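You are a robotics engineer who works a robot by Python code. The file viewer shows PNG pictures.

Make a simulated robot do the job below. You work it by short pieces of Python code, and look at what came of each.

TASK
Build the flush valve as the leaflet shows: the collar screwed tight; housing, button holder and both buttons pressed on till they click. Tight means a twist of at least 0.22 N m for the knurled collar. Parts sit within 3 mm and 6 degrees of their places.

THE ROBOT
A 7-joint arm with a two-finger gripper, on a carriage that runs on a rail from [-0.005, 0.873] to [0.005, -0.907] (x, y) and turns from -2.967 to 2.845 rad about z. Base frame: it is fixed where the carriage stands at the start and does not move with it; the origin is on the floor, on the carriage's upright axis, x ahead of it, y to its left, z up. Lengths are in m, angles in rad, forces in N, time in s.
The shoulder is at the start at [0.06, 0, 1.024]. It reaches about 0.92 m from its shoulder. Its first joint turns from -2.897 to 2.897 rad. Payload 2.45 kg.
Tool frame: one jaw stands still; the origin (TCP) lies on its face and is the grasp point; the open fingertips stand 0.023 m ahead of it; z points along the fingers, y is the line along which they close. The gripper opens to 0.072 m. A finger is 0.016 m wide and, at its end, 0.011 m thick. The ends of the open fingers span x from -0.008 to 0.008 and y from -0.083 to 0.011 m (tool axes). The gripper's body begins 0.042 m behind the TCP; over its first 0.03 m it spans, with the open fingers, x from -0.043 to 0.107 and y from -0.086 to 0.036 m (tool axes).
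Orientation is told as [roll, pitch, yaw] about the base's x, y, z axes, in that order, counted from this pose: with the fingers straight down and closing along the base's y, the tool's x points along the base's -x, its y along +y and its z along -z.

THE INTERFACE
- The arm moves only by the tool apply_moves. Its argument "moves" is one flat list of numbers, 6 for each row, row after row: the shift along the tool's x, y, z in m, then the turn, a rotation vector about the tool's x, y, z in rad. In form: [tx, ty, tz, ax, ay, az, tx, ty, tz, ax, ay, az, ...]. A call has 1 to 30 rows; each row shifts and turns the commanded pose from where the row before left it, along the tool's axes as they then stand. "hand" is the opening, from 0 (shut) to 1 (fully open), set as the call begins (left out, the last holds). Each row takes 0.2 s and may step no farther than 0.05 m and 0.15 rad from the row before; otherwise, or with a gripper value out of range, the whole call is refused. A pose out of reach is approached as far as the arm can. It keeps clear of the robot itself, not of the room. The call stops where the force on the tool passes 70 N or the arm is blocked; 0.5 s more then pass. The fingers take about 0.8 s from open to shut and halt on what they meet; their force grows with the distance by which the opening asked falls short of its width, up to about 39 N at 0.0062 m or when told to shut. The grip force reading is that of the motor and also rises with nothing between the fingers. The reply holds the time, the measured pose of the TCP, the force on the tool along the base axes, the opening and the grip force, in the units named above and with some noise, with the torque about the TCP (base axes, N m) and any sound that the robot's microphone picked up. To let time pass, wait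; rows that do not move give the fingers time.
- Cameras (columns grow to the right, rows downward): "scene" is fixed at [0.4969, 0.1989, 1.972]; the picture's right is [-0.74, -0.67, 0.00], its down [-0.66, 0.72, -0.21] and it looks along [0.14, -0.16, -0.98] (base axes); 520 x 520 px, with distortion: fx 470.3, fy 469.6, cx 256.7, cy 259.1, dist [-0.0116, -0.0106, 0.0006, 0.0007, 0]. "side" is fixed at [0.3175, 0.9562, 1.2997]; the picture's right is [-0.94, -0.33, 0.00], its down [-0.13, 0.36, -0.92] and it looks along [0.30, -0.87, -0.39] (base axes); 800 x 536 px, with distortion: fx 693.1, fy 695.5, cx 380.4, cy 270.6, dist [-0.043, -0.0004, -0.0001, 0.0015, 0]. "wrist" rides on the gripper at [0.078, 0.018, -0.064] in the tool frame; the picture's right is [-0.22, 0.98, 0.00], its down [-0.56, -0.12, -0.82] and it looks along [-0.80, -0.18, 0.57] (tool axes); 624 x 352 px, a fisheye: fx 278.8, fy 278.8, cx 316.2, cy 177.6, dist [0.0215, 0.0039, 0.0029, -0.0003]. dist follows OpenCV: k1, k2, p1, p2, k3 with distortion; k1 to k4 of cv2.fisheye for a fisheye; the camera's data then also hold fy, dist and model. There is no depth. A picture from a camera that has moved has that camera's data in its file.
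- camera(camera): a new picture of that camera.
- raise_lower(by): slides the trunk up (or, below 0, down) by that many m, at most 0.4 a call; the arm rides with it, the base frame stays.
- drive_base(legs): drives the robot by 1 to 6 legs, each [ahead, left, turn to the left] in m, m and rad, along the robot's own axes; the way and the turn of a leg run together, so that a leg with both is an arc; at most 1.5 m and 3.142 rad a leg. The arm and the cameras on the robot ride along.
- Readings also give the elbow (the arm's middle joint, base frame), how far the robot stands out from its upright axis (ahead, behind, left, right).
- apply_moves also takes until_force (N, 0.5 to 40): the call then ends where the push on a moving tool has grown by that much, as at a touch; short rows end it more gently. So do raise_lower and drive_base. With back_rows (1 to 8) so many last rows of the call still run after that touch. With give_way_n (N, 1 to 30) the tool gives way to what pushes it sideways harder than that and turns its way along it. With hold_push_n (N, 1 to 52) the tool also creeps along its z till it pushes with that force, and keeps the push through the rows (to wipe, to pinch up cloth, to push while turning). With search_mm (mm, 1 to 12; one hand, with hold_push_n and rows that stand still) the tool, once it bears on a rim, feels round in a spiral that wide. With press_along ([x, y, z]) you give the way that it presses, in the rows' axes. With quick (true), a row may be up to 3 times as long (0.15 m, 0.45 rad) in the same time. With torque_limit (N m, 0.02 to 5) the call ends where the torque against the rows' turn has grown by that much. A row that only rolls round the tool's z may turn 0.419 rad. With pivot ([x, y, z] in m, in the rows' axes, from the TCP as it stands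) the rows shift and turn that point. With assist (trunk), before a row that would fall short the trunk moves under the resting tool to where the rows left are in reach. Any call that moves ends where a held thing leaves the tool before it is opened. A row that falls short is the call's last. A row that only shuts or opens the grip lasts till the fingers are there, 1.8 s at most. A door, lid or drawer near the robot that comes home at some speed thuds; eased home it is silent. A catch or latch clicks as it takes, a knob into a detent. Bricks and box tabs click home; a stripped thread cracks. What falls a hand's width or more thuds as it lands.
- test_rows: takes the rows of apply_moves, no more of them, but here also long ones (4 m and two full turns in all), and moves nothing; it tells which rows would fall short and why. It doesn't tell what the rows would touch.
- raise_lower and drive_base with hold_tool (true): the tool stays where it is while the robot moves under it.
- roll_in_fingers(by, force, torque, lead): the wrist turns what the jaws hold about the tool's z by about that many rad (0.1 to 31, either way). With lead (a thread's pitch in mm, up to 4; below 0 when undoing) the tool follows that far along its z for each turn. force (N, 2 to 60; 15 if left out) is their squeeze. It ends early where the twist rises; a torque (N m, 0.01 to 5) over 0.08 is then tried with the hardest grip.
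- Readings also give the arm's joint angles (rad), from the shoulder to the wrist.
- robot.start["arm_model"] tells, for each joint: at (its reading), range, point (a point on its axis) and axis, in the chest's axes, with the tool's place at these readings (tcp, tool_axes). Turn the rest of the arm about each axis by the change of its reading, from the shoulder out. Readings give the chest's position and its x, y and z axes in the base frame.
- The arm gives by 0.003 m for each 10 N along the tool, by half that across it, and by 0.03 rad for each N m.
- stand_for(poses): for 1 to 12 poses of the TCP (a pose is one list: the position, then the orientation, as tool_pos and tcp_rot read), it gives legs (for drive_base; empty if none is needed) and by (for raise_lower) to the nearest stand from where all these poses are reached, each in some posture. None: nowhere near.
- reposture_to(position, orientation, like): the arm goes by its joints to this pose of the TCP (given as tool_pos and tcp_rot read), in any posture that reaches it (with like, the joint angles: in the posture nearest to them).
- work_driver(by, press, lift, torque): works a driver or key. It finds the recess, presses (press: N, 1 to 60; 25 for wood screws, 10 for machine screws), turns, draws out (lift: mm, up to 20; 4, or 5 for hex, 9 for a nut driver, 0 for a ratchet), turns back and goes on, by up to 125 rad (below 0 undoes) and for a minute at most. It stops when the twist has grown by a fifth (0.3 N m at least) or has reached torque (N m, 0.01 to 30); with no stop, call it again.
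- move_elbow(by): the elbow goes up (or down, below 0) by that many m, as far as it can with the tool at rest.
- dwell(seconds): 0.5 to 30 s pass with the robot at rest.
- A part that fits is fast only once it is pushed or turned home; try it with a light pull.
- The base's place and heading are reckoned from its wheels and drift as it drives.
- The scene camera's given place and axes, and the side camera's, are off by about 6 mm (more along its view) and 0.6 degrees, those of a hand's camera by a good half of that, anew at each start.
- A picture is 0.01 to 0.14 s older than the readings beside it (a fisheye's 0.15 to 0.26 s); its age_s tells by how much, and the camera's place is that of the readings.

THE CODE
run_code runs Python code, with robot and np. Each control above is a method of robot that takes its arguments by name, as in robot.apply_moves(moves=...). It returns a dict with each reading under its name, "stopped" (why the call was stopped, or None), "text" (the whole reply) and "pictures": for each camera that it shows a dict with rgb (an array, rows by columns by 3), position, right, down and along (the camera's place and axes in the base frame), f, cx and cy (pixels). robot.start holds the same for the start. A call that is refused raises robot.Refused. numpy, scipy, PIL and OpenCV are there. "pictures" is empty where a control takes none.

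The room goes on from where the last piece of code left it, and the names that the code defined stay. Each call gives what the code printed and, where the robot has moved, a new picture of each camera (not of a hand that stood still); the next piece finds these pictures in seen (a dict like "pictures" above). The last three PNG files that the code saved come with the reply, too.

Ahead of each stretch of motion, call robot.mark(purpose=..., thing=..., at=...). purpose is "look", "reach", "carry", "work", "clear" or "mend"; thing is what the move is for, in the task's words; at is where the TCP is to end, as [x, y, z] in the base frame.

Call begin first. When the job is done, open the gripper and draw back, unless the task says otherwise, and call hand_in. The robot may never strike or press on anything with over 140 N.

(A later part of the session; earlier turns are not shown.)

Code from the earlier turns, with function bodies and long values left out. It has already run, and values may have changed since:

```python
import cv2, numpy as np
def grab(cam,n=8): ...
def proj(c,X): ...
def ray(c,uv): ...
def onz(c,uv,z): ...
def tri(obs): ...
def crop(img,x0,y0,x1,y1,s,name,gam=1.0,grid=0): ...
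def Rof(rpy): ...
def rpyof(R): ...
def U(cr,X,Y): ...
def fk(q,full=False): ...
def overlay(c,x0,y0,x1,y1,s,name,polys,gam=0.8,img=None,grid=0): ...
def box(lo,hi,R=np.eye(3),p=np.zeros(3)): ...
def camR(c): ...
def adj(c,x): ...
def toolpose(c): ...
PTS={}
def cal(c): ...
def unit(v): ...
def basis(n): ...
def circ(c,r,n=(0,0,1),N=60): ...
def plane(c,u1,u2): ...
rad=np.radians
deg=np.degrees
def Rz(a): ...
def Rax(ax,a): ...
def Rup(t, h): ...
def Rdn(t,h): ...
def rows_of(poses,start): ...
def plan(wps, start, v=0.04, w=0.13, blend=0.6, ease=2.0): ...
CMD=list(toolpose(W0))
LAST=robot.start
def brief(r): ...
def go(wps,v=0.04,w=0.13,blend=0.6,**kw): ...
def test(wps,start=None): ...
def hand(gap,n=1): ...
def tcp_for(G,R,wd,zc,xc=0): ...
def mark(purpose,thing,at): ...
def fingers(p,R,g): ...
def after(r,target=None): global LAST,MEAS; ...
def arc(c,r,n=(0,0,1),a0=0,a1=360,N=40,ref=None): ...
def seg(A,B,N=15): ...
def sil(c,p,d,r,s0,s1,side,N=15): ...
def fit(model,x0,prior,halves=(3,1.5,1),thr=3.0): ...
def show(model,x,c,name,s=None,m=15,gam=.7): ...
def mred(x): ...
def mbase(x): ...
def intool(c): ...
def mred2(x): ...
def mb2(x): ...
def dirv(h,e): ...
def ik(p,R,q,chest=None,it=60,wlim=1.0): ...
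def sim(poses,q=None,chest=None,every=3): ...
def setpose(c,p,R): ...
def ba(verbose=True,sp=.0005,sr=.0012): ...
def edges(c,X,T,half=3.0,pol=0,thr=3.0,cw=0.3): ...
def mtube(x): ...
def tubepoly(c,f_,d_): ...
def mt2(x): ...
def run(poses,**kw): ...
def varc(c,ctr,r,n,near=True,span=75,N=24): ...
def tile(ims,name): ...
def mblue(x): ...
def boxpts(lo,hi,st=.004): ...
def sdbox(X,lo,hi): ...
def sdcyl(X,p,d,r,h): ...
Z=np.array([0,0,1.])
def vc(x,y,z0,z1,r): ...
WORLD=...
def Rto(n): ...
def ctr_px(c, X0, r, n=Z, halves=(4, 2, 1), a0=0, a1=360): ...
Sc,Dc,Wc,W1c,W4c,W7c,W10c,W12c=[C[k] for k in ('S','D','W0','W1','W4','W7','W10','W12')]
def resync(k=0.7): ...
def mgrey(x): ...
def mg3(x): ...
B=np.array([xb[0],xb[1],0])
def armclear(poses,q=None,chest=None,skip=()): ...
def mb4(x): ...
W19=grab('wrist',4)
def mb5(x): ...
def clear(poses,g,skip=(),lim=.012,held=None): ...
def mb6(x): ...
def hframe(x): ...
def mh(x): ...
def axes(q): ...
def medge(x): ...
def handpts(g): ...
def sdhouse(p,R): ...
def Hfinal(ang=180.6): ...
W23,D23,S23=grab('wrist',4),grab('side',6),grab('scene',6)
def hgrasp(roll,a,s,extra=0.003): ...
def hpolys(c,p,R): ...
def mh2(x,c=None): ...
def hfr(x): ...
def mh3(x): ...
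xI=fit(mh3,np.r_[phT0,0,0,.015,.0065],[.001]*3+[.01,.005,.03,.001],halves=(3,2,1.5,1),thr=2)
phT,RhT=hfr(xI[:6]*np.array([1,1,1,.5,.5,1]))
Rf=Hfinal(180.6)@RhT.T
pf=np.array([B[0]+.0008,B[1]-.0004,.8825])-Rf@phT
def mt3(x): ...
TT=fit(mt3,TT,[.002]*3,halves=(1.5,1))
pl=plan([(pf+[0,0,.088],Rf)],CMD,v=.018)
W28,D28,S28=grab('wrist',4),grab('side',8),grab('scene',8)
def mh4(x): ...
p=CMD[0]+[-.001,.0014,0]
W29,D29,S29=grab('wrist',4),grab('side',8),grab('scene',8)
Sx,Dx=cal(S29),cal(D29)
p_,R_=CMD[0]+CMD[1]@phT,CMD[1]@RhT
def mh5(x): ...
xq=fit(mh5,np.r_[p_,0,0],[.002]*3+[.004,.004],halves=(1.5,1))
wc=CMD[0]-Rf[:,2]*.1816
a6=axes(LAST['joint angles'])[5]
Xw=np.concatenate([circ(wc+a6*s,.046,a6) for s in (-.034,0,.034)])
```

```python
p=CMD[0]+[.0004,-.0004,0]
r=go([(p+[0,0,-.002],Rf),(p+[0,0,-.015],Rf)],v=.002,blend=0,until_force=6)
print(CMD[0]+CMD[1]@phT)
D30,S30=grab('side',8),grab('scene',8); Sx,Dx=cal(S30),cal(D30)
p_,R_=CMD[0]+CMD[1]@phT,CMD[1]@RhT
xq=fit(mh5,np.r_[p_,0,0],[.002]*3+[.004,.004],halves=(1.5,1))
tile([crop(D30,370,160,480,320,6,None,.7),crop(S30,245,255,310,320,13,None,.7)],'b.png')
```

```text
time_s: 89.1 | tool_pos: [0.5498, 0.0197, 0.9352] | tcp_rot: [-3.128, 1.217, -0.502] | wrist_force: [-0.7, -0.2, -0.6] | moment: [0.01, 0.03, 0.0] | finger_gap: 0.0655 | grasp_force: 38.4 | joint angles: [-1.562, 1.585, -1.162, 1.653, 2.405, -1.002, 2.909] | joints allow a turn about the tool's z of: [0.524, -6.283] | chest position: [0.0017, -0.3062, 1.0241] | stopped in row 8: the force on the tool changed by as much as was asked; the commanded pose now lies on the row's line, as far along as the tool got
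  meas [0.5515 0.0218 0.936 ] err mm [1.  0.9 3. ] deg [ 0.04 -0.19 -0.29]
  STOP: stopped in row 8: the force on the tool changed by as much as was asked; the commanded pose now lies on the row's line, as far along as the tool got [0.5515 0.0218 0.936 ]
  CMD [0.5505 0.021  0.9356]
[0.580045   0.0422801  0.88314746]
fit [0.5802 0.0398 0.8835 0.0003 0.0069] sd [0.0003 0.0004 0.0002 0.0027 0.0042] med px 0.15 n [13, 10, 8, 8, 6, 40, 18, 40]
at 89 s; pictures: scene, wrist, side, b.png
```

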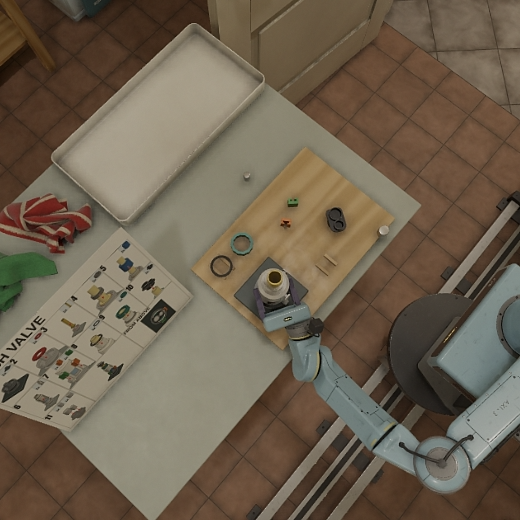

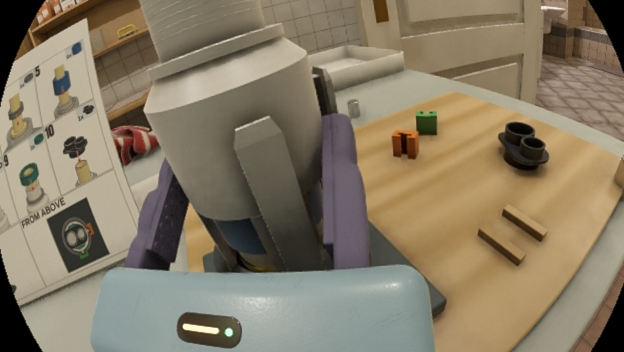

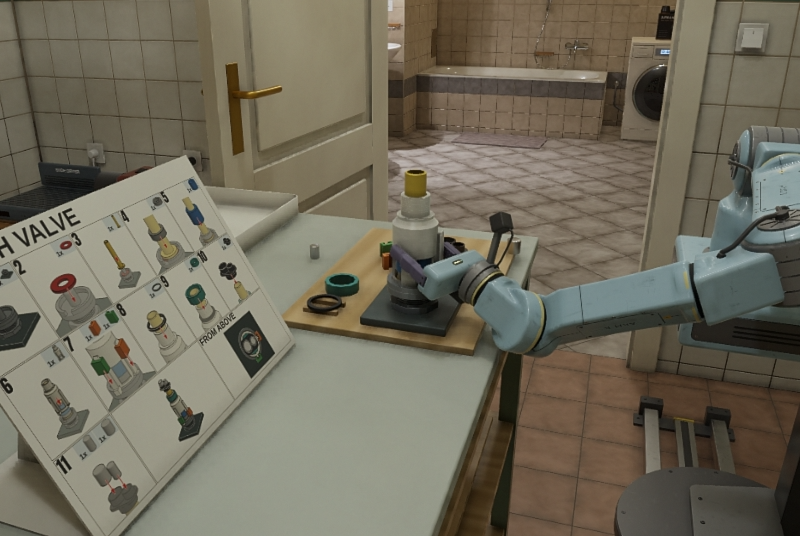

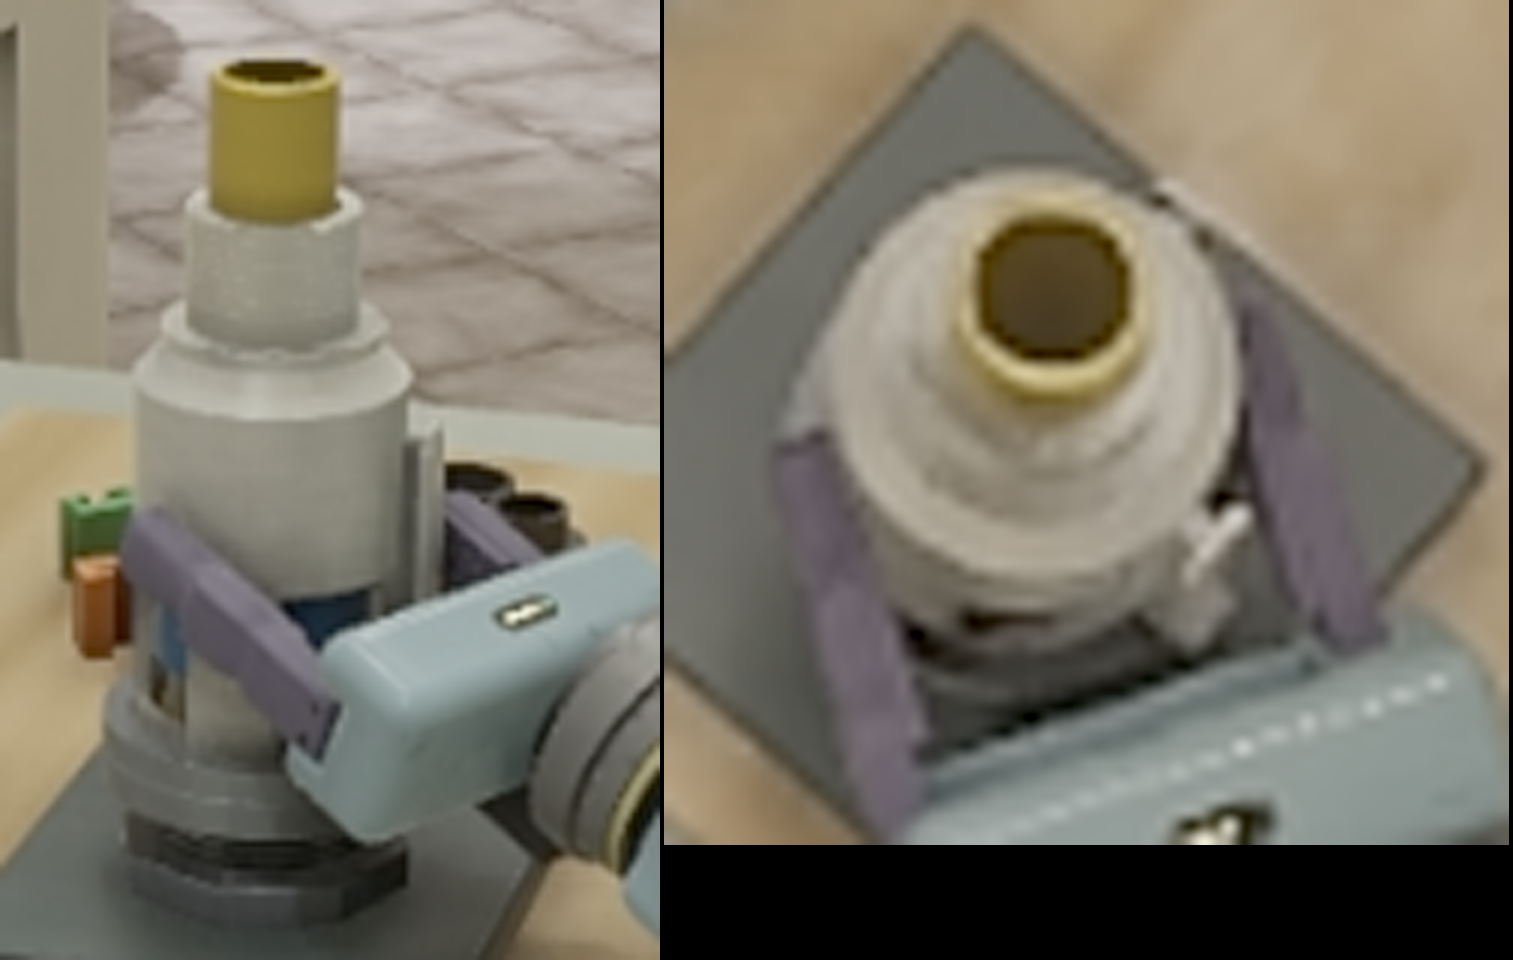

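```python
p=CMD[0].copy(); z_touch=p[2]
mark('work','housing',p+[0,0,-.002])
r=go([(p+[0,0,-.009],Rf)],v=.0015,blend=0,until_force=30); print(r['text']); print(r.keys())
D31,S31,W31=grab('side',8),grab('scene',8),grab('wrist',4); Sx,Dx=cal(S31),cal(D31)
xq=fit(mh5,np.r_[B[:2],.883,0,0],[.002]*3+[.004,.004],halves=(1.5,1))
```

```text
time_s: 90.6 | tool_pos: [0.55, 0.0199, 0.9347] | tcp_rot: [-3.117, 1.203, -0.494] | wrist_force: [-0.3, 2.1, 18.8] | moment: [0.04, -0.14, -0.21] | finger_gap: 0.0653 | grasp_force: 38.3 | joint angles: [-1.559, 1.595, -1.164, 1.641, 2.416, -1.018, 2.915] | joints allow a turn about the tool's z of: [0.524, -6.283] | chest position: [0.0012, -0.3064, 1.0228] | heard: snap
  meas [0.5508 0.0214 0.9358] err mm [0.3 0.4 9.2] deg [-0.03 -0.9  -0.22]
time_s: 90.6
tool_pos: [0.55, 0.0199, 0.9347]
tcp_rot: [-3.117, 1.203, -0.494]
wrist_force: [-0.3, 2.1, 18.8]
moment: [0.04, -0.14, -0.21]
finger_gap: 0.0653
grasp_force: 38.3
joint angles: [-1.559, 1.595, -1.164, 1.641, 2.416, -1.018, 2.915]
elbow: [0.103, 0.099, 1.0001]
joints allow a turn about the tool's z of: [0.524, -6.283]
trunk travel left (down, up): [-0.506, 0.084]
robot x, y, heading: [0.0021, -0.3102, -0.01]
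stands out: [0.605, 0.228, 1.39, 0.812]
chest position: [0.0012, -0.3064, 1.0228]
chest axes: [[1.0, -0.0056, 0.0009], [0.0056, 1.0, 0.0005], [-0.0009, -0.0005, 1.0]]
heard: snap
dict_keys(['stopped', 'text', 'time_s', 'tool_pos', 'tcp_rot', 'wrist_force', 'moment', 'finger_gap', 'grasp_force', 'joint angles', 'elbow', "joints allow a turn about the tool's z of", 'trunk travel left (down, up)', 'robot x, y, heading', 'stands out', 'chest position', 'chest axes', 'heard', 'pictures'])
fit [ 0.5804  0.0404  0.8832 -0.0011  0.0011] sd [0.0002 0.0003 0.0002 0.0023 0.0032] med px 0.12 n [13, 10, 7, 7, 7, 40, 11, 40]
at 91 s; pictures: scene, wrist, side
```

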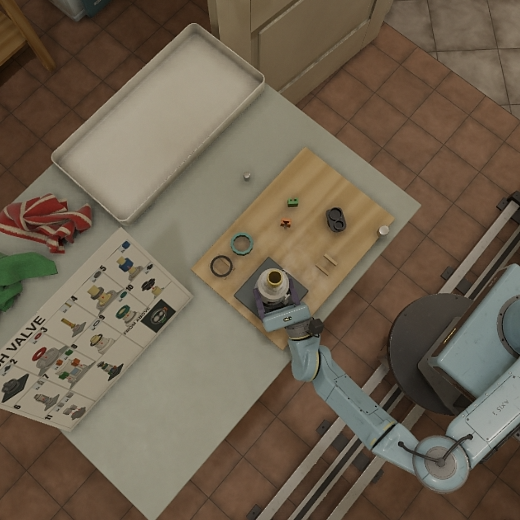

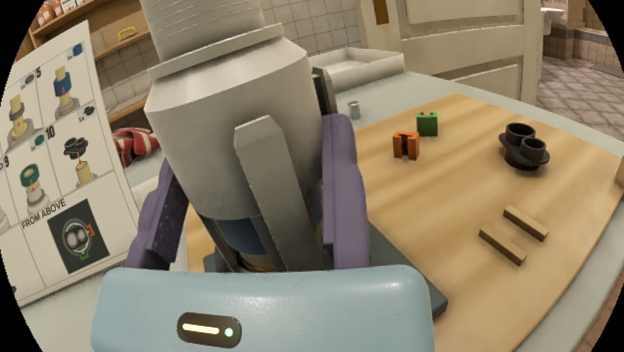

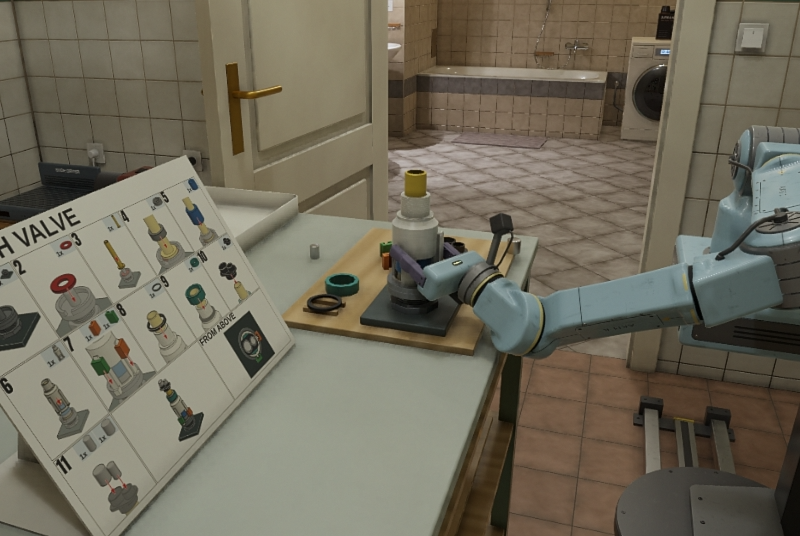

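```python
r=go([(p+[0,0,.0015],Rf)],v=.004,blend=0)
r2=robot.dwell(seconds=.5); print(r2['mean force'],r2['tool_pos'],r2.get('heard'))
D32,S32=grab('side',8),grab('scene',8); Sx,Dx=cal(S32),cal(D32)
xq=fit(mh5,np.r_[B[:2],.883,0,0],[.002]*3+[.004,.004],halves=(1.5,1))
# sliders from earlier views
def slider(x,dims):
    R=Rz(deg(x[3])); w,d,h=dims[:3]; L=lambda *v:x[:3]+R@np.array(v); return R,L
def slider_edges(c,p,R,dims,inner=True):
    w,d,h,sw,s0,s1,ow=dims; L=lambda *v:p+R@np.array(v); o=[]; e=.0015; v=R.T@(c['position']-p)
    o+=[seg(L(-d/2,-w/2+e,0),L(-d/2,w/2-e,0),10),seg(L(-d/2+e,w/2,0),L(d/2-e,w/2,0),8),seg(L(-d/2+e,-w/2,0),L(d/2-e,-w/2,0),8),seg(L(d/2,-w/2+e,0),L(d/2,-ow/2-e,0),4),seg(L(d/2,w/2-e,0),L(d/2,ow/2+e,0),4)]
    if inner: o+=[seg(L(s0,-sw/2+e,0),L(s0,sw/2-e,0),8),seg(L(s1,-sw/2+.001,0),L(s1,-ow/2-.001,0),3),seg(L(s1,sw/2-.001,0),L(s1,ow/2+.001,0),3),seg(L(s0+.001,sw/2,0),L(s1-.001,sw/2,0),3),seg(L(s0+.001,-sw/2,0),L(s1-.001,-sw/2,0),3),seg(L(s1+.001,ow/2,0),L(d/2-.001,ow/2,0),3),seg(L(s1+.001,-ow/2,0),L(d/2-.001,-ow/2,0),3)]
    for sx in (-1,1):
        for sy in (-1,1):
            if (sx*v[0]>d/2)!=(sy*v[1]>w/2): o.append(seg(L(sx*d/2,sy*w/2,-.003),L(sx*d/2,sy*w/2,-h+.003),10))
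    return [(c,a) for a in o]
W19c=cal(W19); W29c=cal(W29)
d0=[.023,.015,.026,.0145,-.002,.0035,.007]
def msl(x): return sum([slider_edges(c,x[:3],Rz(deg(x[3])),x[8:15]) for c in (W7c,W10c)],[])+sum([slider_edges(c,x[4:7],Rz(deg(x[7])),x[8:15]) for c in (W7c,W10c)],[])+slider_edges(W4c,x[:3],Rz(deg(x[3])),x[8:15],False)+slider_edges(W1c,x[:3],Rz(deg(x[3])),x[8:15],False)
xS=fit(msl,np.r_[PTS['green'],rad(-46),PTS['orange'],rad(127),d0],[.001]*3+[.05]+[.001]*3+[.05]+[.001]*7,halves=(1.5,1.2,1)); print(deg(xS[[3,7]]))
tile([show(msl,xS,W7c,None,s=8,m=8),show(msl,xS,W10c,None,s=10,m=8)],'a.png'); crop(W19,405,230,485,310,12,'b.png',.8,10)
```

```text
time_s: 91.6 | tool_pos: [0.5529, 0.021, 0.9373] | tcp_rot: [-3.138, 1.219, -0.507] | wrist_force: [-0.9, -0.2, -0.3] | moment: [-0.03, -0.01, -0.01] | finger_gap: 0.0654 | grasp_force: 38.1 | joint angles: [-1.562, 1.581, -1.166, 1.656, 2.391, -0.99, 2.909] | joints allow a turn about the tool's z of: [0.524, -6.283] | chest position: [0.002, -0.3048, 1.0225] | heard: pop
  meas [0.5525 0.0219 0.9381] err mm [2.  0.9 0.9] deg [-0.06  0.01  0.21]
[-0.21, 0.35, -0.67] [0.5527, 0.0211, 0.9374] None
fit [ 0.5807  0.0408  0.885   0.0104 -0.0012] sd [0.0003 0.0003 0.0002 0.0028 0.0037] med px 0.14 n [7, 11, 4, 8, 5, 40, 31, 40]
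fit [ 0.6915 -0.1676  0.8574 -0.7823  0.67   -0.1156  0.8575  2.1584  0.0244  0.0145  0.026   0.0151  0.      0.004   0.0072] sd [0.0001 0.0001 0.0001 0.0064 0.0001 0.0001 0.0001 0.0075 0.0001 0.0001 0.001  0.0002 0.0001 0.0001 0.0002] med px 0.19 n [10, 8, 8, 3, 3, 8, 3, 3, 3, 3, 3, 3, 10, 10, 10, 8, 8, 2, 3, 8, 3, 3, 3, 3, 3, 3, 10, 10, 9, 8, 8, 4, 4, 8, 3, 3, 3, 3, 3, 2, 10, 10, 10, 8, 8, 4, 4, 8, 3, 3, 3, 3, 3, 3, 10, 10, 10, 3, 8, 4, 4, 10, 10, 10, 7, 3, 3, 3, 10, 10]
[-44.82423586 123.6687331 ]
None (441, 249, 8)
None (500, 211, 10)
at 92 s; pictures: scene, wrist, side, a.png, b.png
```

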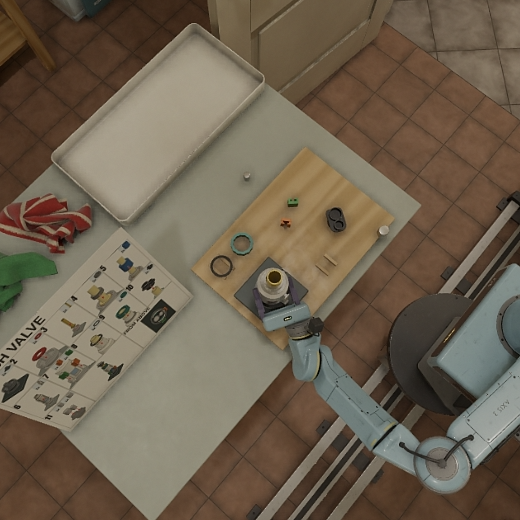

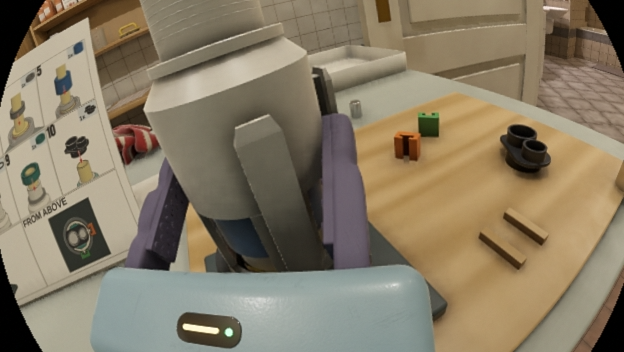

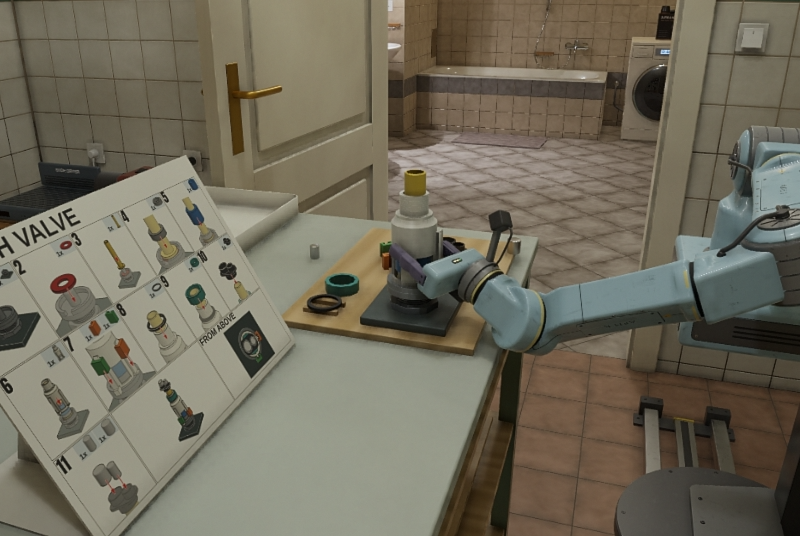

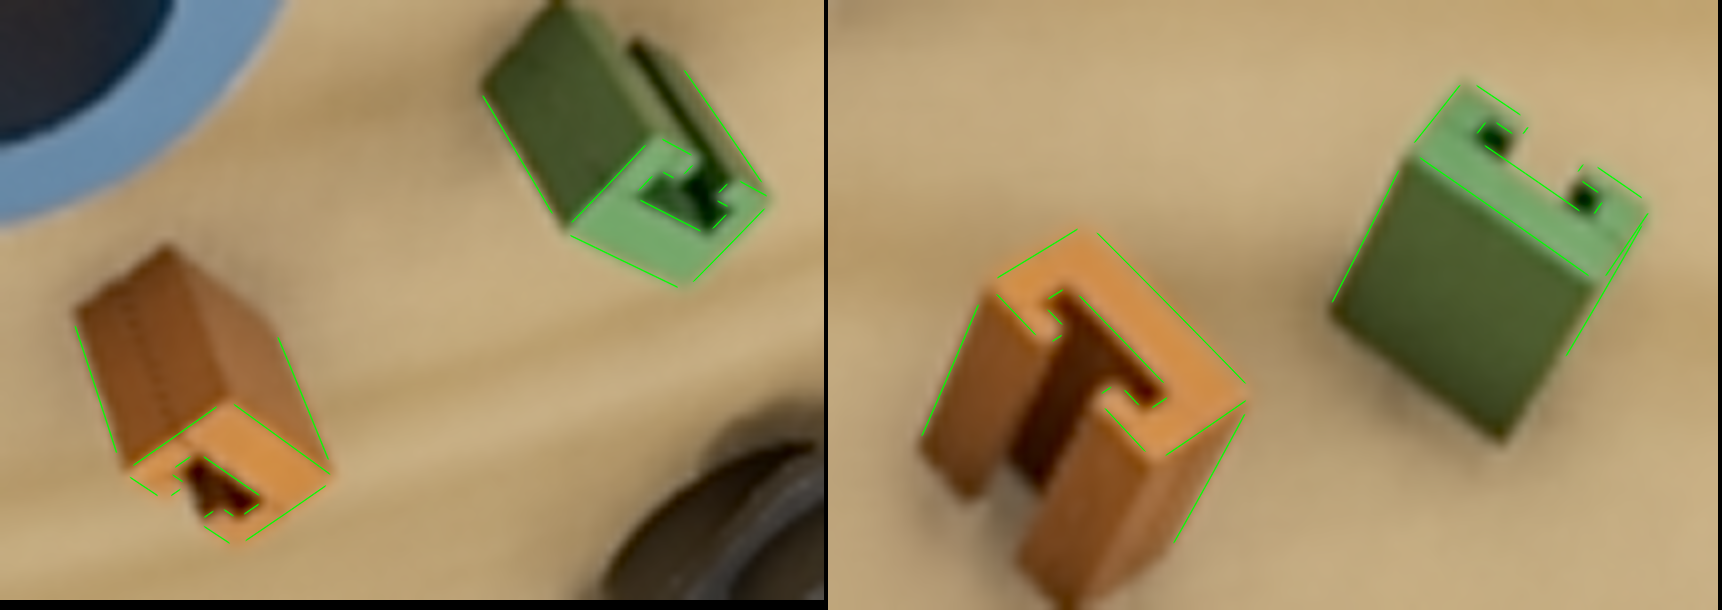

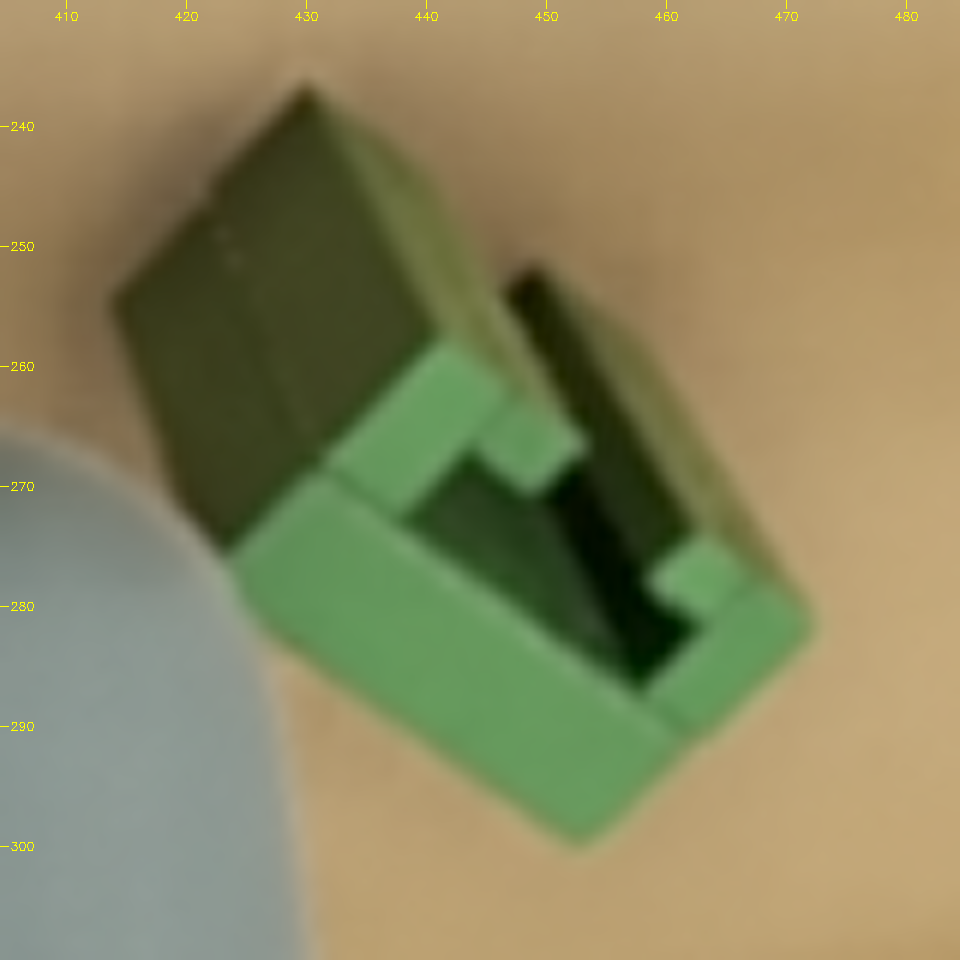

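```python
mark('mend','housing',p+[0,0,.018])
Gp=lambda: CMD[0]+CMD[1]@phT
Rf2=Rax([0,1,0],-.3)@Rf
r=go([(p+[-.0005,0,.018],Rf2)],v=.006,blend=0)
D33,S33,W33=grab('side',8),grab('scene',8),grab('wrist',6); Sx,Dx=cal(S33),cal(D33); Tx=intool(W33)
xq=fit(mh5,np.r_[B[:2],.9015,0,0],[.002]*3+[.004,.004],halves=(1.5,1))
xI2=fit(mh3,xI,[.001]*3+[.01,.01,.03,.00001],halves=(3,2,1.5,1),thr=2); print(deg(xI2[3:6]))
tile([crop(D33,370,160,480,320,6,None,.7),crop(S33,245,255,310,320,13,None,.7)],'b.png')
```

```text
time_s: 93.1 | tool_pos: [0.55, 0.0202, 0.9539] | tcp_rot: [-3.121, 1.207, -0.491] | wrist_force: [0.0, 0.1, -0.7] | moment: [-0.01, 0.03, 0.04] | finger_gap: 0.0654 | grasp_force: 38.0 | joint angles: [-1.571, 1.564, -1.187, 1.674, 2.375, -0.983, 2.906] | joints allow a turn about the tool's z of: [0.524, -6.283] | chest position: [0.002, -0.3047, 1.0226]
  meas [0.5517 0.0224 0.9544] err mm [1.8 1.4 0.8] deg [-0.1  -0.31  0.24]
fit [ 0.5796  0.0431  0.9007  0.005  -0.0259] sd [0.0002 0.0003 0.0001 0.002  0.0037] med px 0.1 n [13, 13, 6, 8, 8, 40, 40, 40]
fit [-0.0545 -0.0326 -0.0041  0.01   -0.0032  0.001   0.007 ] sd [0.     0.0001 0.0001 0.0007 0.0021 0.001  0.    ] med px 0.15 n [30, 13, 14, 20, 19, 10, 5, 15, 15]
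[ 0.57170308 -0.1844491   0.05463896]
at 93 s; pictures: scene, wrist, side, b.png
```

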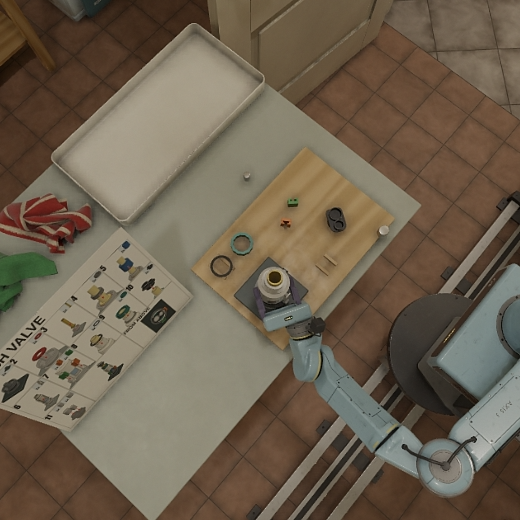

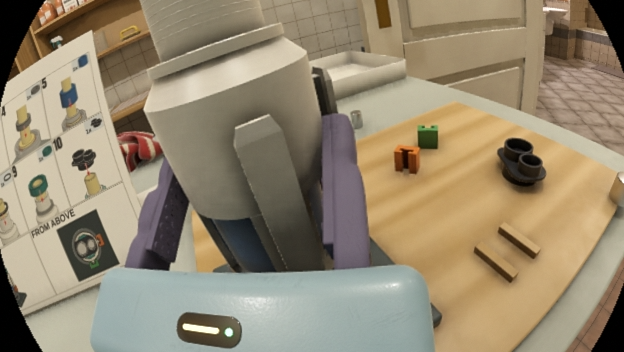

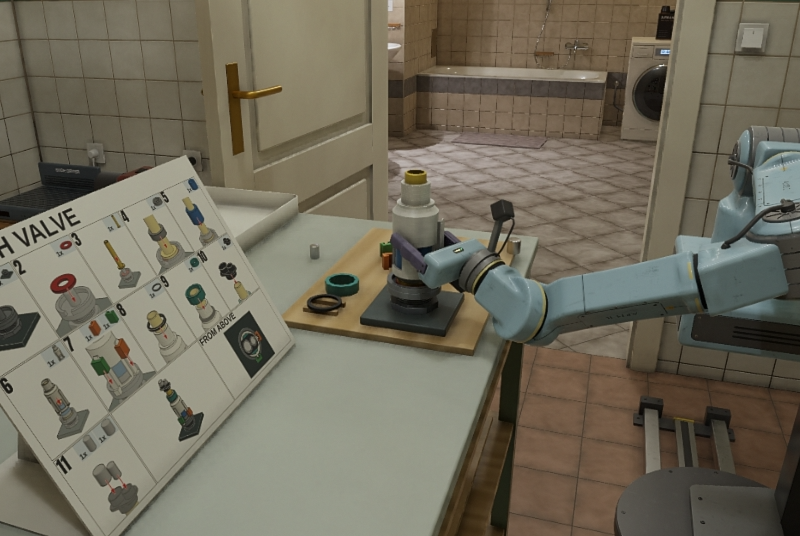

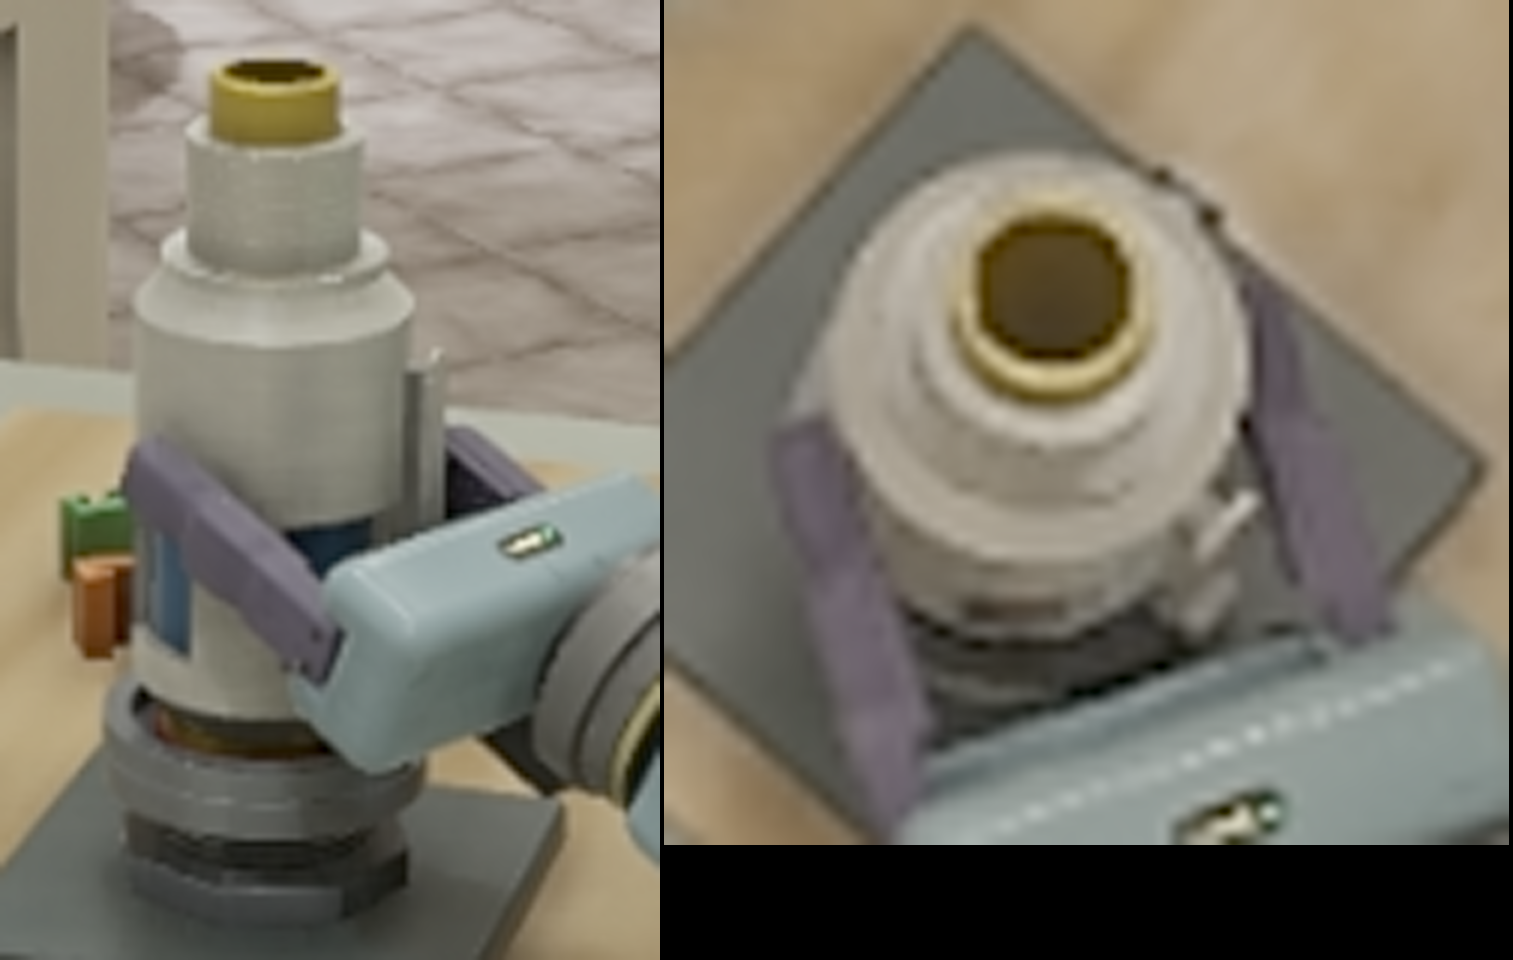

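```python
p2=p+[-.0003,-.0003,0]
mark('mend','housing',p2)
r=go([(p2+[0,0,.010],Rf,.004),(p2+[0,0,-.003],Rf)],v=.0025,blend=0,until_force=6)
print(Gp())
if Gp()[2]<.8855:
    p2=CMD[0].copy()
    r=go([(p2+[0,0,-.014],Rax([0,1,0],1.1)@Rf)],v=.002,blend=0,until_force=34)
D34,S34=grab('side',8),grab('scene',8); Sx,Dx=cal(S34),cal(D34)
xq=fit(mh5,np.r_[B[:2],.883,0,0],[.002]*3+[.004,.004],halves=(1.5,1))
```

```text
time_s: 95.4 | tool_pos: [0.5512, 0.02, 0.9354] | tcp_rot: [-3.125, 1.215, -0.494] | wrist_force: [-1.0, -0.7, -0.9] | moment: [-0.02, 0.04, 0.01] | finger_gap: 0.0654 | grasp_force: 38.3 | joint angles: [-1.566, 1.588, -1.168, 1.656, 2.398, -0.991, 2.915] | joints allow a turn about the tool's z of: [0.524, -6.283] | chest position: [0.002, -0.3048, 1.0226] | stopped in row 8: the force on the tool changed by as much as was asked; the commanded pose now lies on the row's line, as far along as the tool got
  meas [0.5512 0.0212 0.9361] err mm [1.  0.5 3.5] deg [ 0.18 -0.14  0.12]
  STOP: stopped in row 8: the force on the tool changed by as much as was asked; the commanded pose now lies on the row's line, as far along as the tool got [0.5512 0.0212 0.9361]
  CMD [0.5502 0.0207 0.9357]
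[0.579745   0.0419801  0.88326504]
time_s: 97.3 | tool_pos: [0.5507, 0.0209, 0.9337] | tcp_rot: [-3.089, 1.206, -0.467] | wrist_force: [2.0, 4.1, 29.4] | moment: [0.4, -0.66, -0.14] | finger_gap: 0.0656 | grasp_force: 38.4 | joint angles: [-1.559, 1.595, -1.166, 1.642, 2.416, -1.009, 2.92] | joints allow a turn about the tool's z of: [0.524, -6.283] | chest position: [0.0001, -0.306, 1.0233] | heard: snap
  meas [0.552  0.0211 0.9357] err mm [ 1.9  0.5 14. ] deg [ 0.45 -2.1  -0.06]
fit [ 0.5805  0.0402  0.8834 -0.0035  0.0045] sd [0.0003 0.0004 0.0002 0.0027 0.0046] med px 0.11 n [13, 13, 8, 7, 7, 40, 16, 40]
at 97 s; pictures: scene, wrist, side
```

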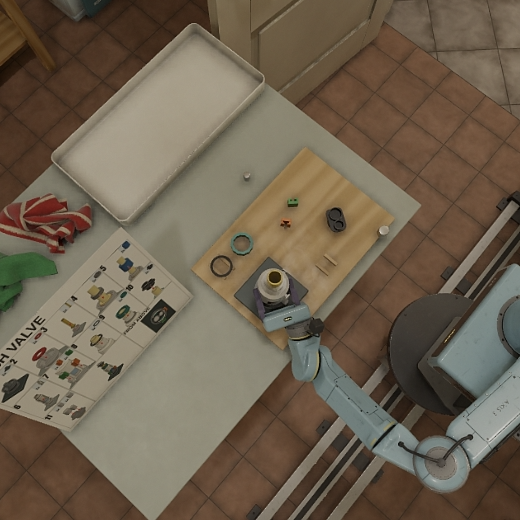

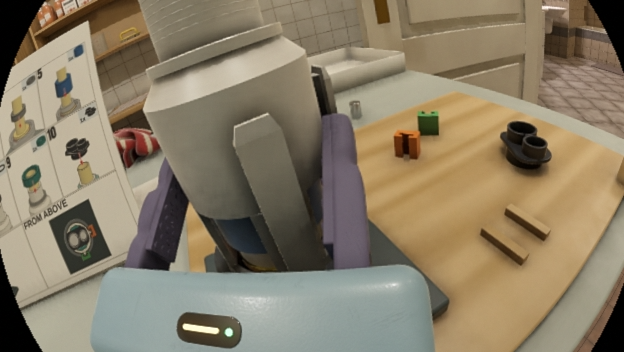

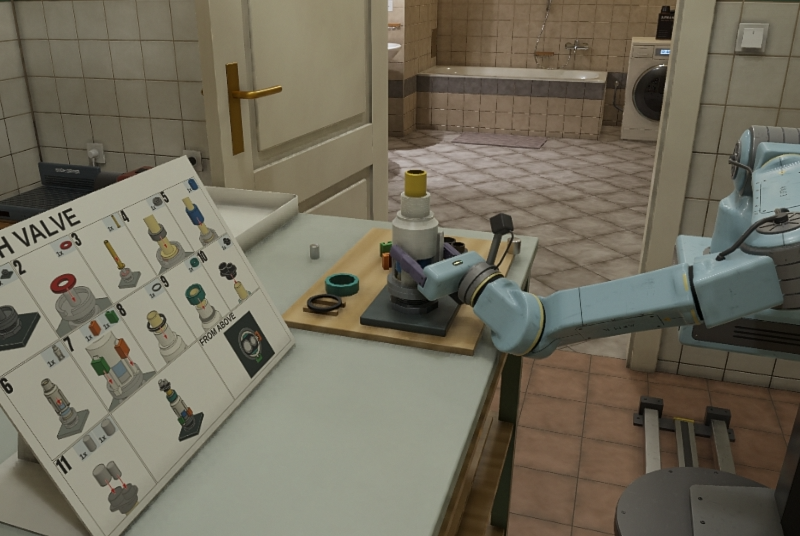

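```python
mark('work','housing',p2)
Rf3=Rax([0,1,0],-.3)@Rf
r=go([(p2+[0,0,-.001],Rf3,.004),(p2+[0,0,.002],Rf3,.0015)],blend=0)
r2=robot.dwell(seconds=.5); print(r2['mean force'],r2['moment'],r2['tool_pos'],r2.get('heard'))
D35,S35=grab('side',8),grab('scene',8); Sx,Dx=cal(S35),cal(D35)
xq=fit(mh5,np.r_[B[:2],.883,0,0],[.002]*3+[.004,.004],halves=(1.5,1))
```

```text
time_s: 98.6 | tool_pos: [0.5507, 0.021, 0.9339] | tcp_rot: [-3.1, 1.216, -0.473] | wrist_force: [3.5, 2.2, -9.5] | moment: [0.18, -0.04, -0.05] | finger_gap: 0.0656 | grasp_force: 38.3 | joint angles: [-1.564, 1.59, -1.168, 1.653, 2.412, -0.998, 2.915] | joints allow a turn about the tool's z of: [0.524, -6.283] | chest position: [0.0022, -0.3057, 1.0217]
  meas [0.5511 0.0225 0.935 ] err mm [ 1.   1.8 -2.7] deg [ 0.45 -0.17 -0.11]
[2.74, 1.13, -8.52] [0.32, -0.1, -0.43] [0.5506, 0.021, 0.9341] None
fit [ 0.5803  0.0403  0.8832 -0.001   0.002 ] sd [0.0002 0.0004 0.0002 0.0023 0.0041] med px 0.13 n [13, 12, 8, 7, 8, 40, 15, 40]
at 99 s; pictures: scene, wrist, side
```

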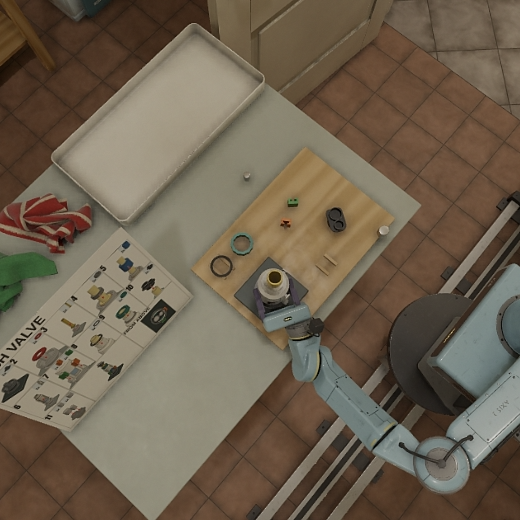

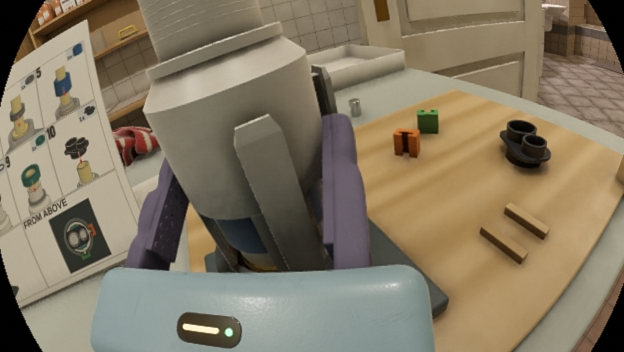

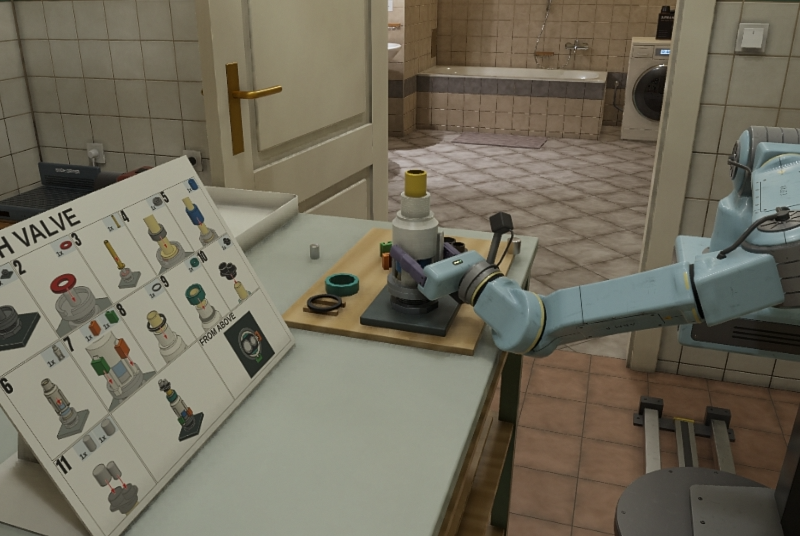

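```python
pHo=np.array([.580,.0413,.883]); RHo=Hfinal(180.6)
def sdhouse(p,R):
    def f(X):
        L=(X-p)@R; O=np.zeros(3)
        return np.min([sdcyl(L,O,Z,.0333,.094),sdcyl(L,O,Z,.030,.099),sdcyl(L,O,Z,.027,.106),sdcyl(L,O,Z,.021,.136),sdbox(L,[.03,-.007,.01],[.0425,.007,.083]),sdbox(L,[-.007,.03,.01],[.007,.0425,.083]),sdbox(L,[.03,-.006,0],[.0465,.006,.012]),sdbox(L,[-.006,.03,.009],[.006,.0465,.012])],0)
    return f
WORLD['housing']=sdhouse(pHo,RHo)
for k in ('float','grey'): WORLD.pop(k,None)
TS=46
def sgrasp(top,h,extra=.004):
    R=Rup(TS,h); G=np.array(top)-Z*.010-Rz(h)[:,0]*.0012; return tcp_for(G,R,.024+extra,.017),R
pg,Rg=sgrasp(xS[:3],deg(xS[3])); pre=pg-Rg[:,2]*.012+[0,0,.022]
clear([(pg,Rg)],.036)
pe,Re=sgrasp(pHo+RHo[:,0]*.0425+Z*.038,.6,0); clear([(pe+Z*z,Re) for z in np.arange(0,.085,.005)],.024)
pn=p2+[.0005,.0005,-.0015]; hz=unit(Rf3[:,2]*[1,1,0])
p1=pn+Rf3[:,1]*.0025
wp=[(p1-hz*.02+Z*.006,Rf3,.015),(p1-hz*.06+Z*.03+[0,-.015,0],Rup(98,-32),.025),(np.array([.51,-.07,.975]),Rup(72,-40)),(pre+[-.035,-.005,.035],Rg),(pre,Rg,.014)]
pl=plan(wp,(p1,Rf3)); clear(pl[:5],.072,lim=.02); clear(pl[4:],.072,lim=.025); armclear(pl); sim(pl); test(wp+[(pg,Rg)])
```

```text
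{'fix-board': (6.3, 0), 'fix-green': (-1.3, 0), 'mov-board': (6.3, 0), 'mov-orange': (9.9, 0), 'mov-green': (7.3, 0)} 1
{'fix-housing': (2.6, 0), 'mov-housing': (2.6, 0)} 17
{'fix-tube': (19.5, 0), 'fix-housing': (1.1, 0), 'mov-housing': (-7.1, 4), 'body-seat': (14.2, 0), 'body-housing': (9.0, 0), 'block-seat': (10.3, 0), 'block-housing': (6.5, 0), 'wrist-table': (12.1, 0), 'mov-tube': (10.6, 4)} 5
{'mov-tube': (-5.6, 1), 'mov-housing': (-19.7, 1), 'body-housing': (3.4, 5), 'fix-green': (11.7, 12)} 13
arm {'table': (0.007, 0), 'board': (0.022, 0), 'housing': (0.025, 16), 'tube': (0.037, 16)} [-0.73  0.94 -0.48  1.62  2.47 -0.61  2.13]
0 [-1.59  1.64 -1.23  1.67  2.47 -0.93  2.84] err 0.0 dq 0.07 elbow [ 0.09  0.4  -0.04]
3 [-1.69  1.46 -1.19  1.77  2.54 -0.86  2.65] err 0.0 dq 0.12 elbow [0.05 0.41 0.03]
6 [-1.6   1.14 -1.09  1.94  2.47 -0.7   2.53] err 0.0 dq 0.11 elbow [0.08 0.38 0.15]
9 [-1.27  0.94 -0.91  1.91  2.45 -0.55  2.31] err 0.0 dq 0.15 elbow [0.19 0.32 0.22]
12 [-0.83  0.86 -0.58  1.73  2.51 -0.57  2.09] err 0.0 dq 0.1 elbow [0.3  0.23 0.24]
15 [-0.74  0.93 -0.49  1.63  2.48 -0.6   2.12] err 0.0 dq 0.03 elbow [0.33 0.22 0.22]
16 [-0.73  0.94 -0.48  1.62  2.47 -0.61  2.13] err 0.0 dq 0.01 elbow [0.33 0.22 0.21]
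every row is in reach
at 99 s; pictures: scene, wrist, side
```

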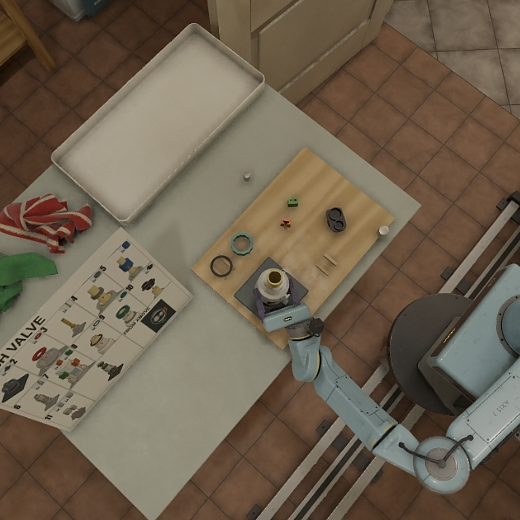

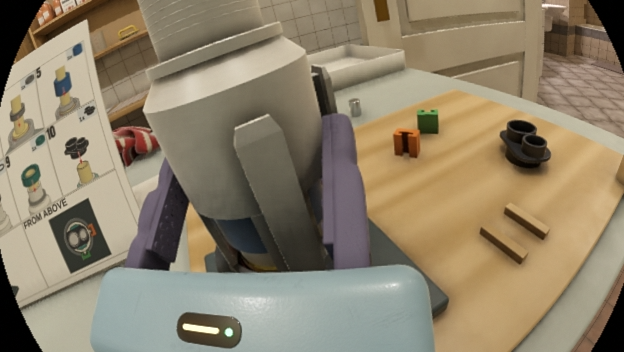

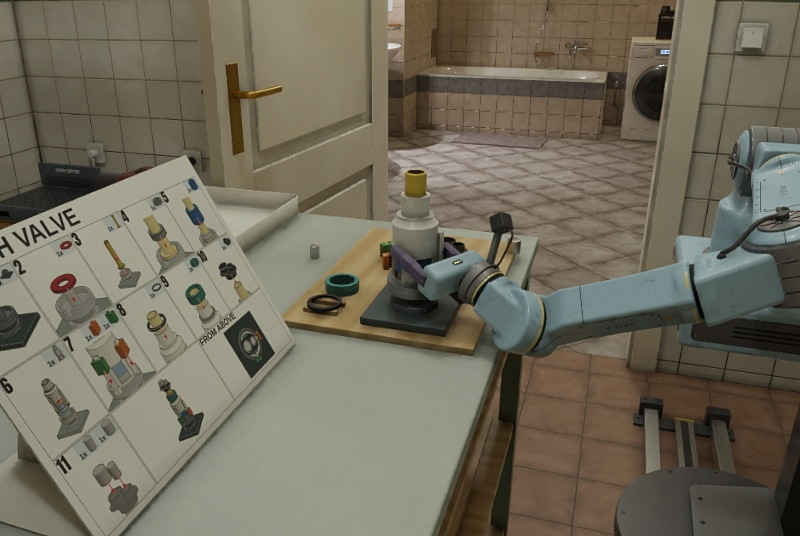

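```python
def mind(poses,g,names,held=None):
    H=handpts(g); X=np.concatenate(list(H.values())+([held] if held is not None else []))
    return min(WORLD[w](X@R.T+p).min() for p,R in poses for w in names)
wp=[(p1-hz*.02+Z*.006,Rf3,.015),(p1-hz*.08+Z*.03,Rup(100,-30),.025),(np.array([.48,-.045,.98]),Rup(80,-36)),(np.array([.55,-.125,.965]),Rup(62,-42)),(pre+[-.025,-.003,.03],Rg),(pre,Rg,.014)]
pl=plan(wp,(p1,Rf3)); clear(pl[:5],.072,lim=.012); clear(pl[4:],.072,lim=.025); armclear(pl)
ok=mind(pl[4:],.072,['housing','tube'])>.012 and mind(pl[:5],.072,['housing'])>0.0005
if ok:
    mark('clear','housing',pl[4][0])
    run([(pn,Rf3)]); run([(pn,Rf3),(p1,Rf3)],hand=1.0); run(pl[:5])
    mark('reach','green slider',pg); run(pl[5:],hand=.036/.072)
    W36,D36,S36=grab('wrist',6),grab('side',8),grab('scene',8); Wx=cal(W36)
    dS=xS[8:15]
    ms1=lambda x: slider_edges(Wx,x[:3],Rz(deg(x[3])),dS)
    overlay(Wx,240,60,380,200,7,'a.png',[X for c,(X,T) in ms1(xS[:4])])
```

```text
{'fix-housing': (1.1, 0), 'mov-housing': (4.2, 0), 'body-housing': (9.3, 0), 'block-seat': (10.6, 0), 'block-housing': (6.8, 0)} 5
{'mov-housing': (-0.0, 2), 'mov-tube': (17.9, 2), 'body-housing': (18.6, 6), 'fix-green': (11.7, 12)} 13
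arm {'table': (0.007, 0), 'board': (0.023, 0), 'housing': (0.025, 16), 'tube': (0.037, 16)} [-0.74  0.94 -0.48  1.62  2.48 -0.61  2.12]
at 99 s; pictures: none, as the robot has not moved
```

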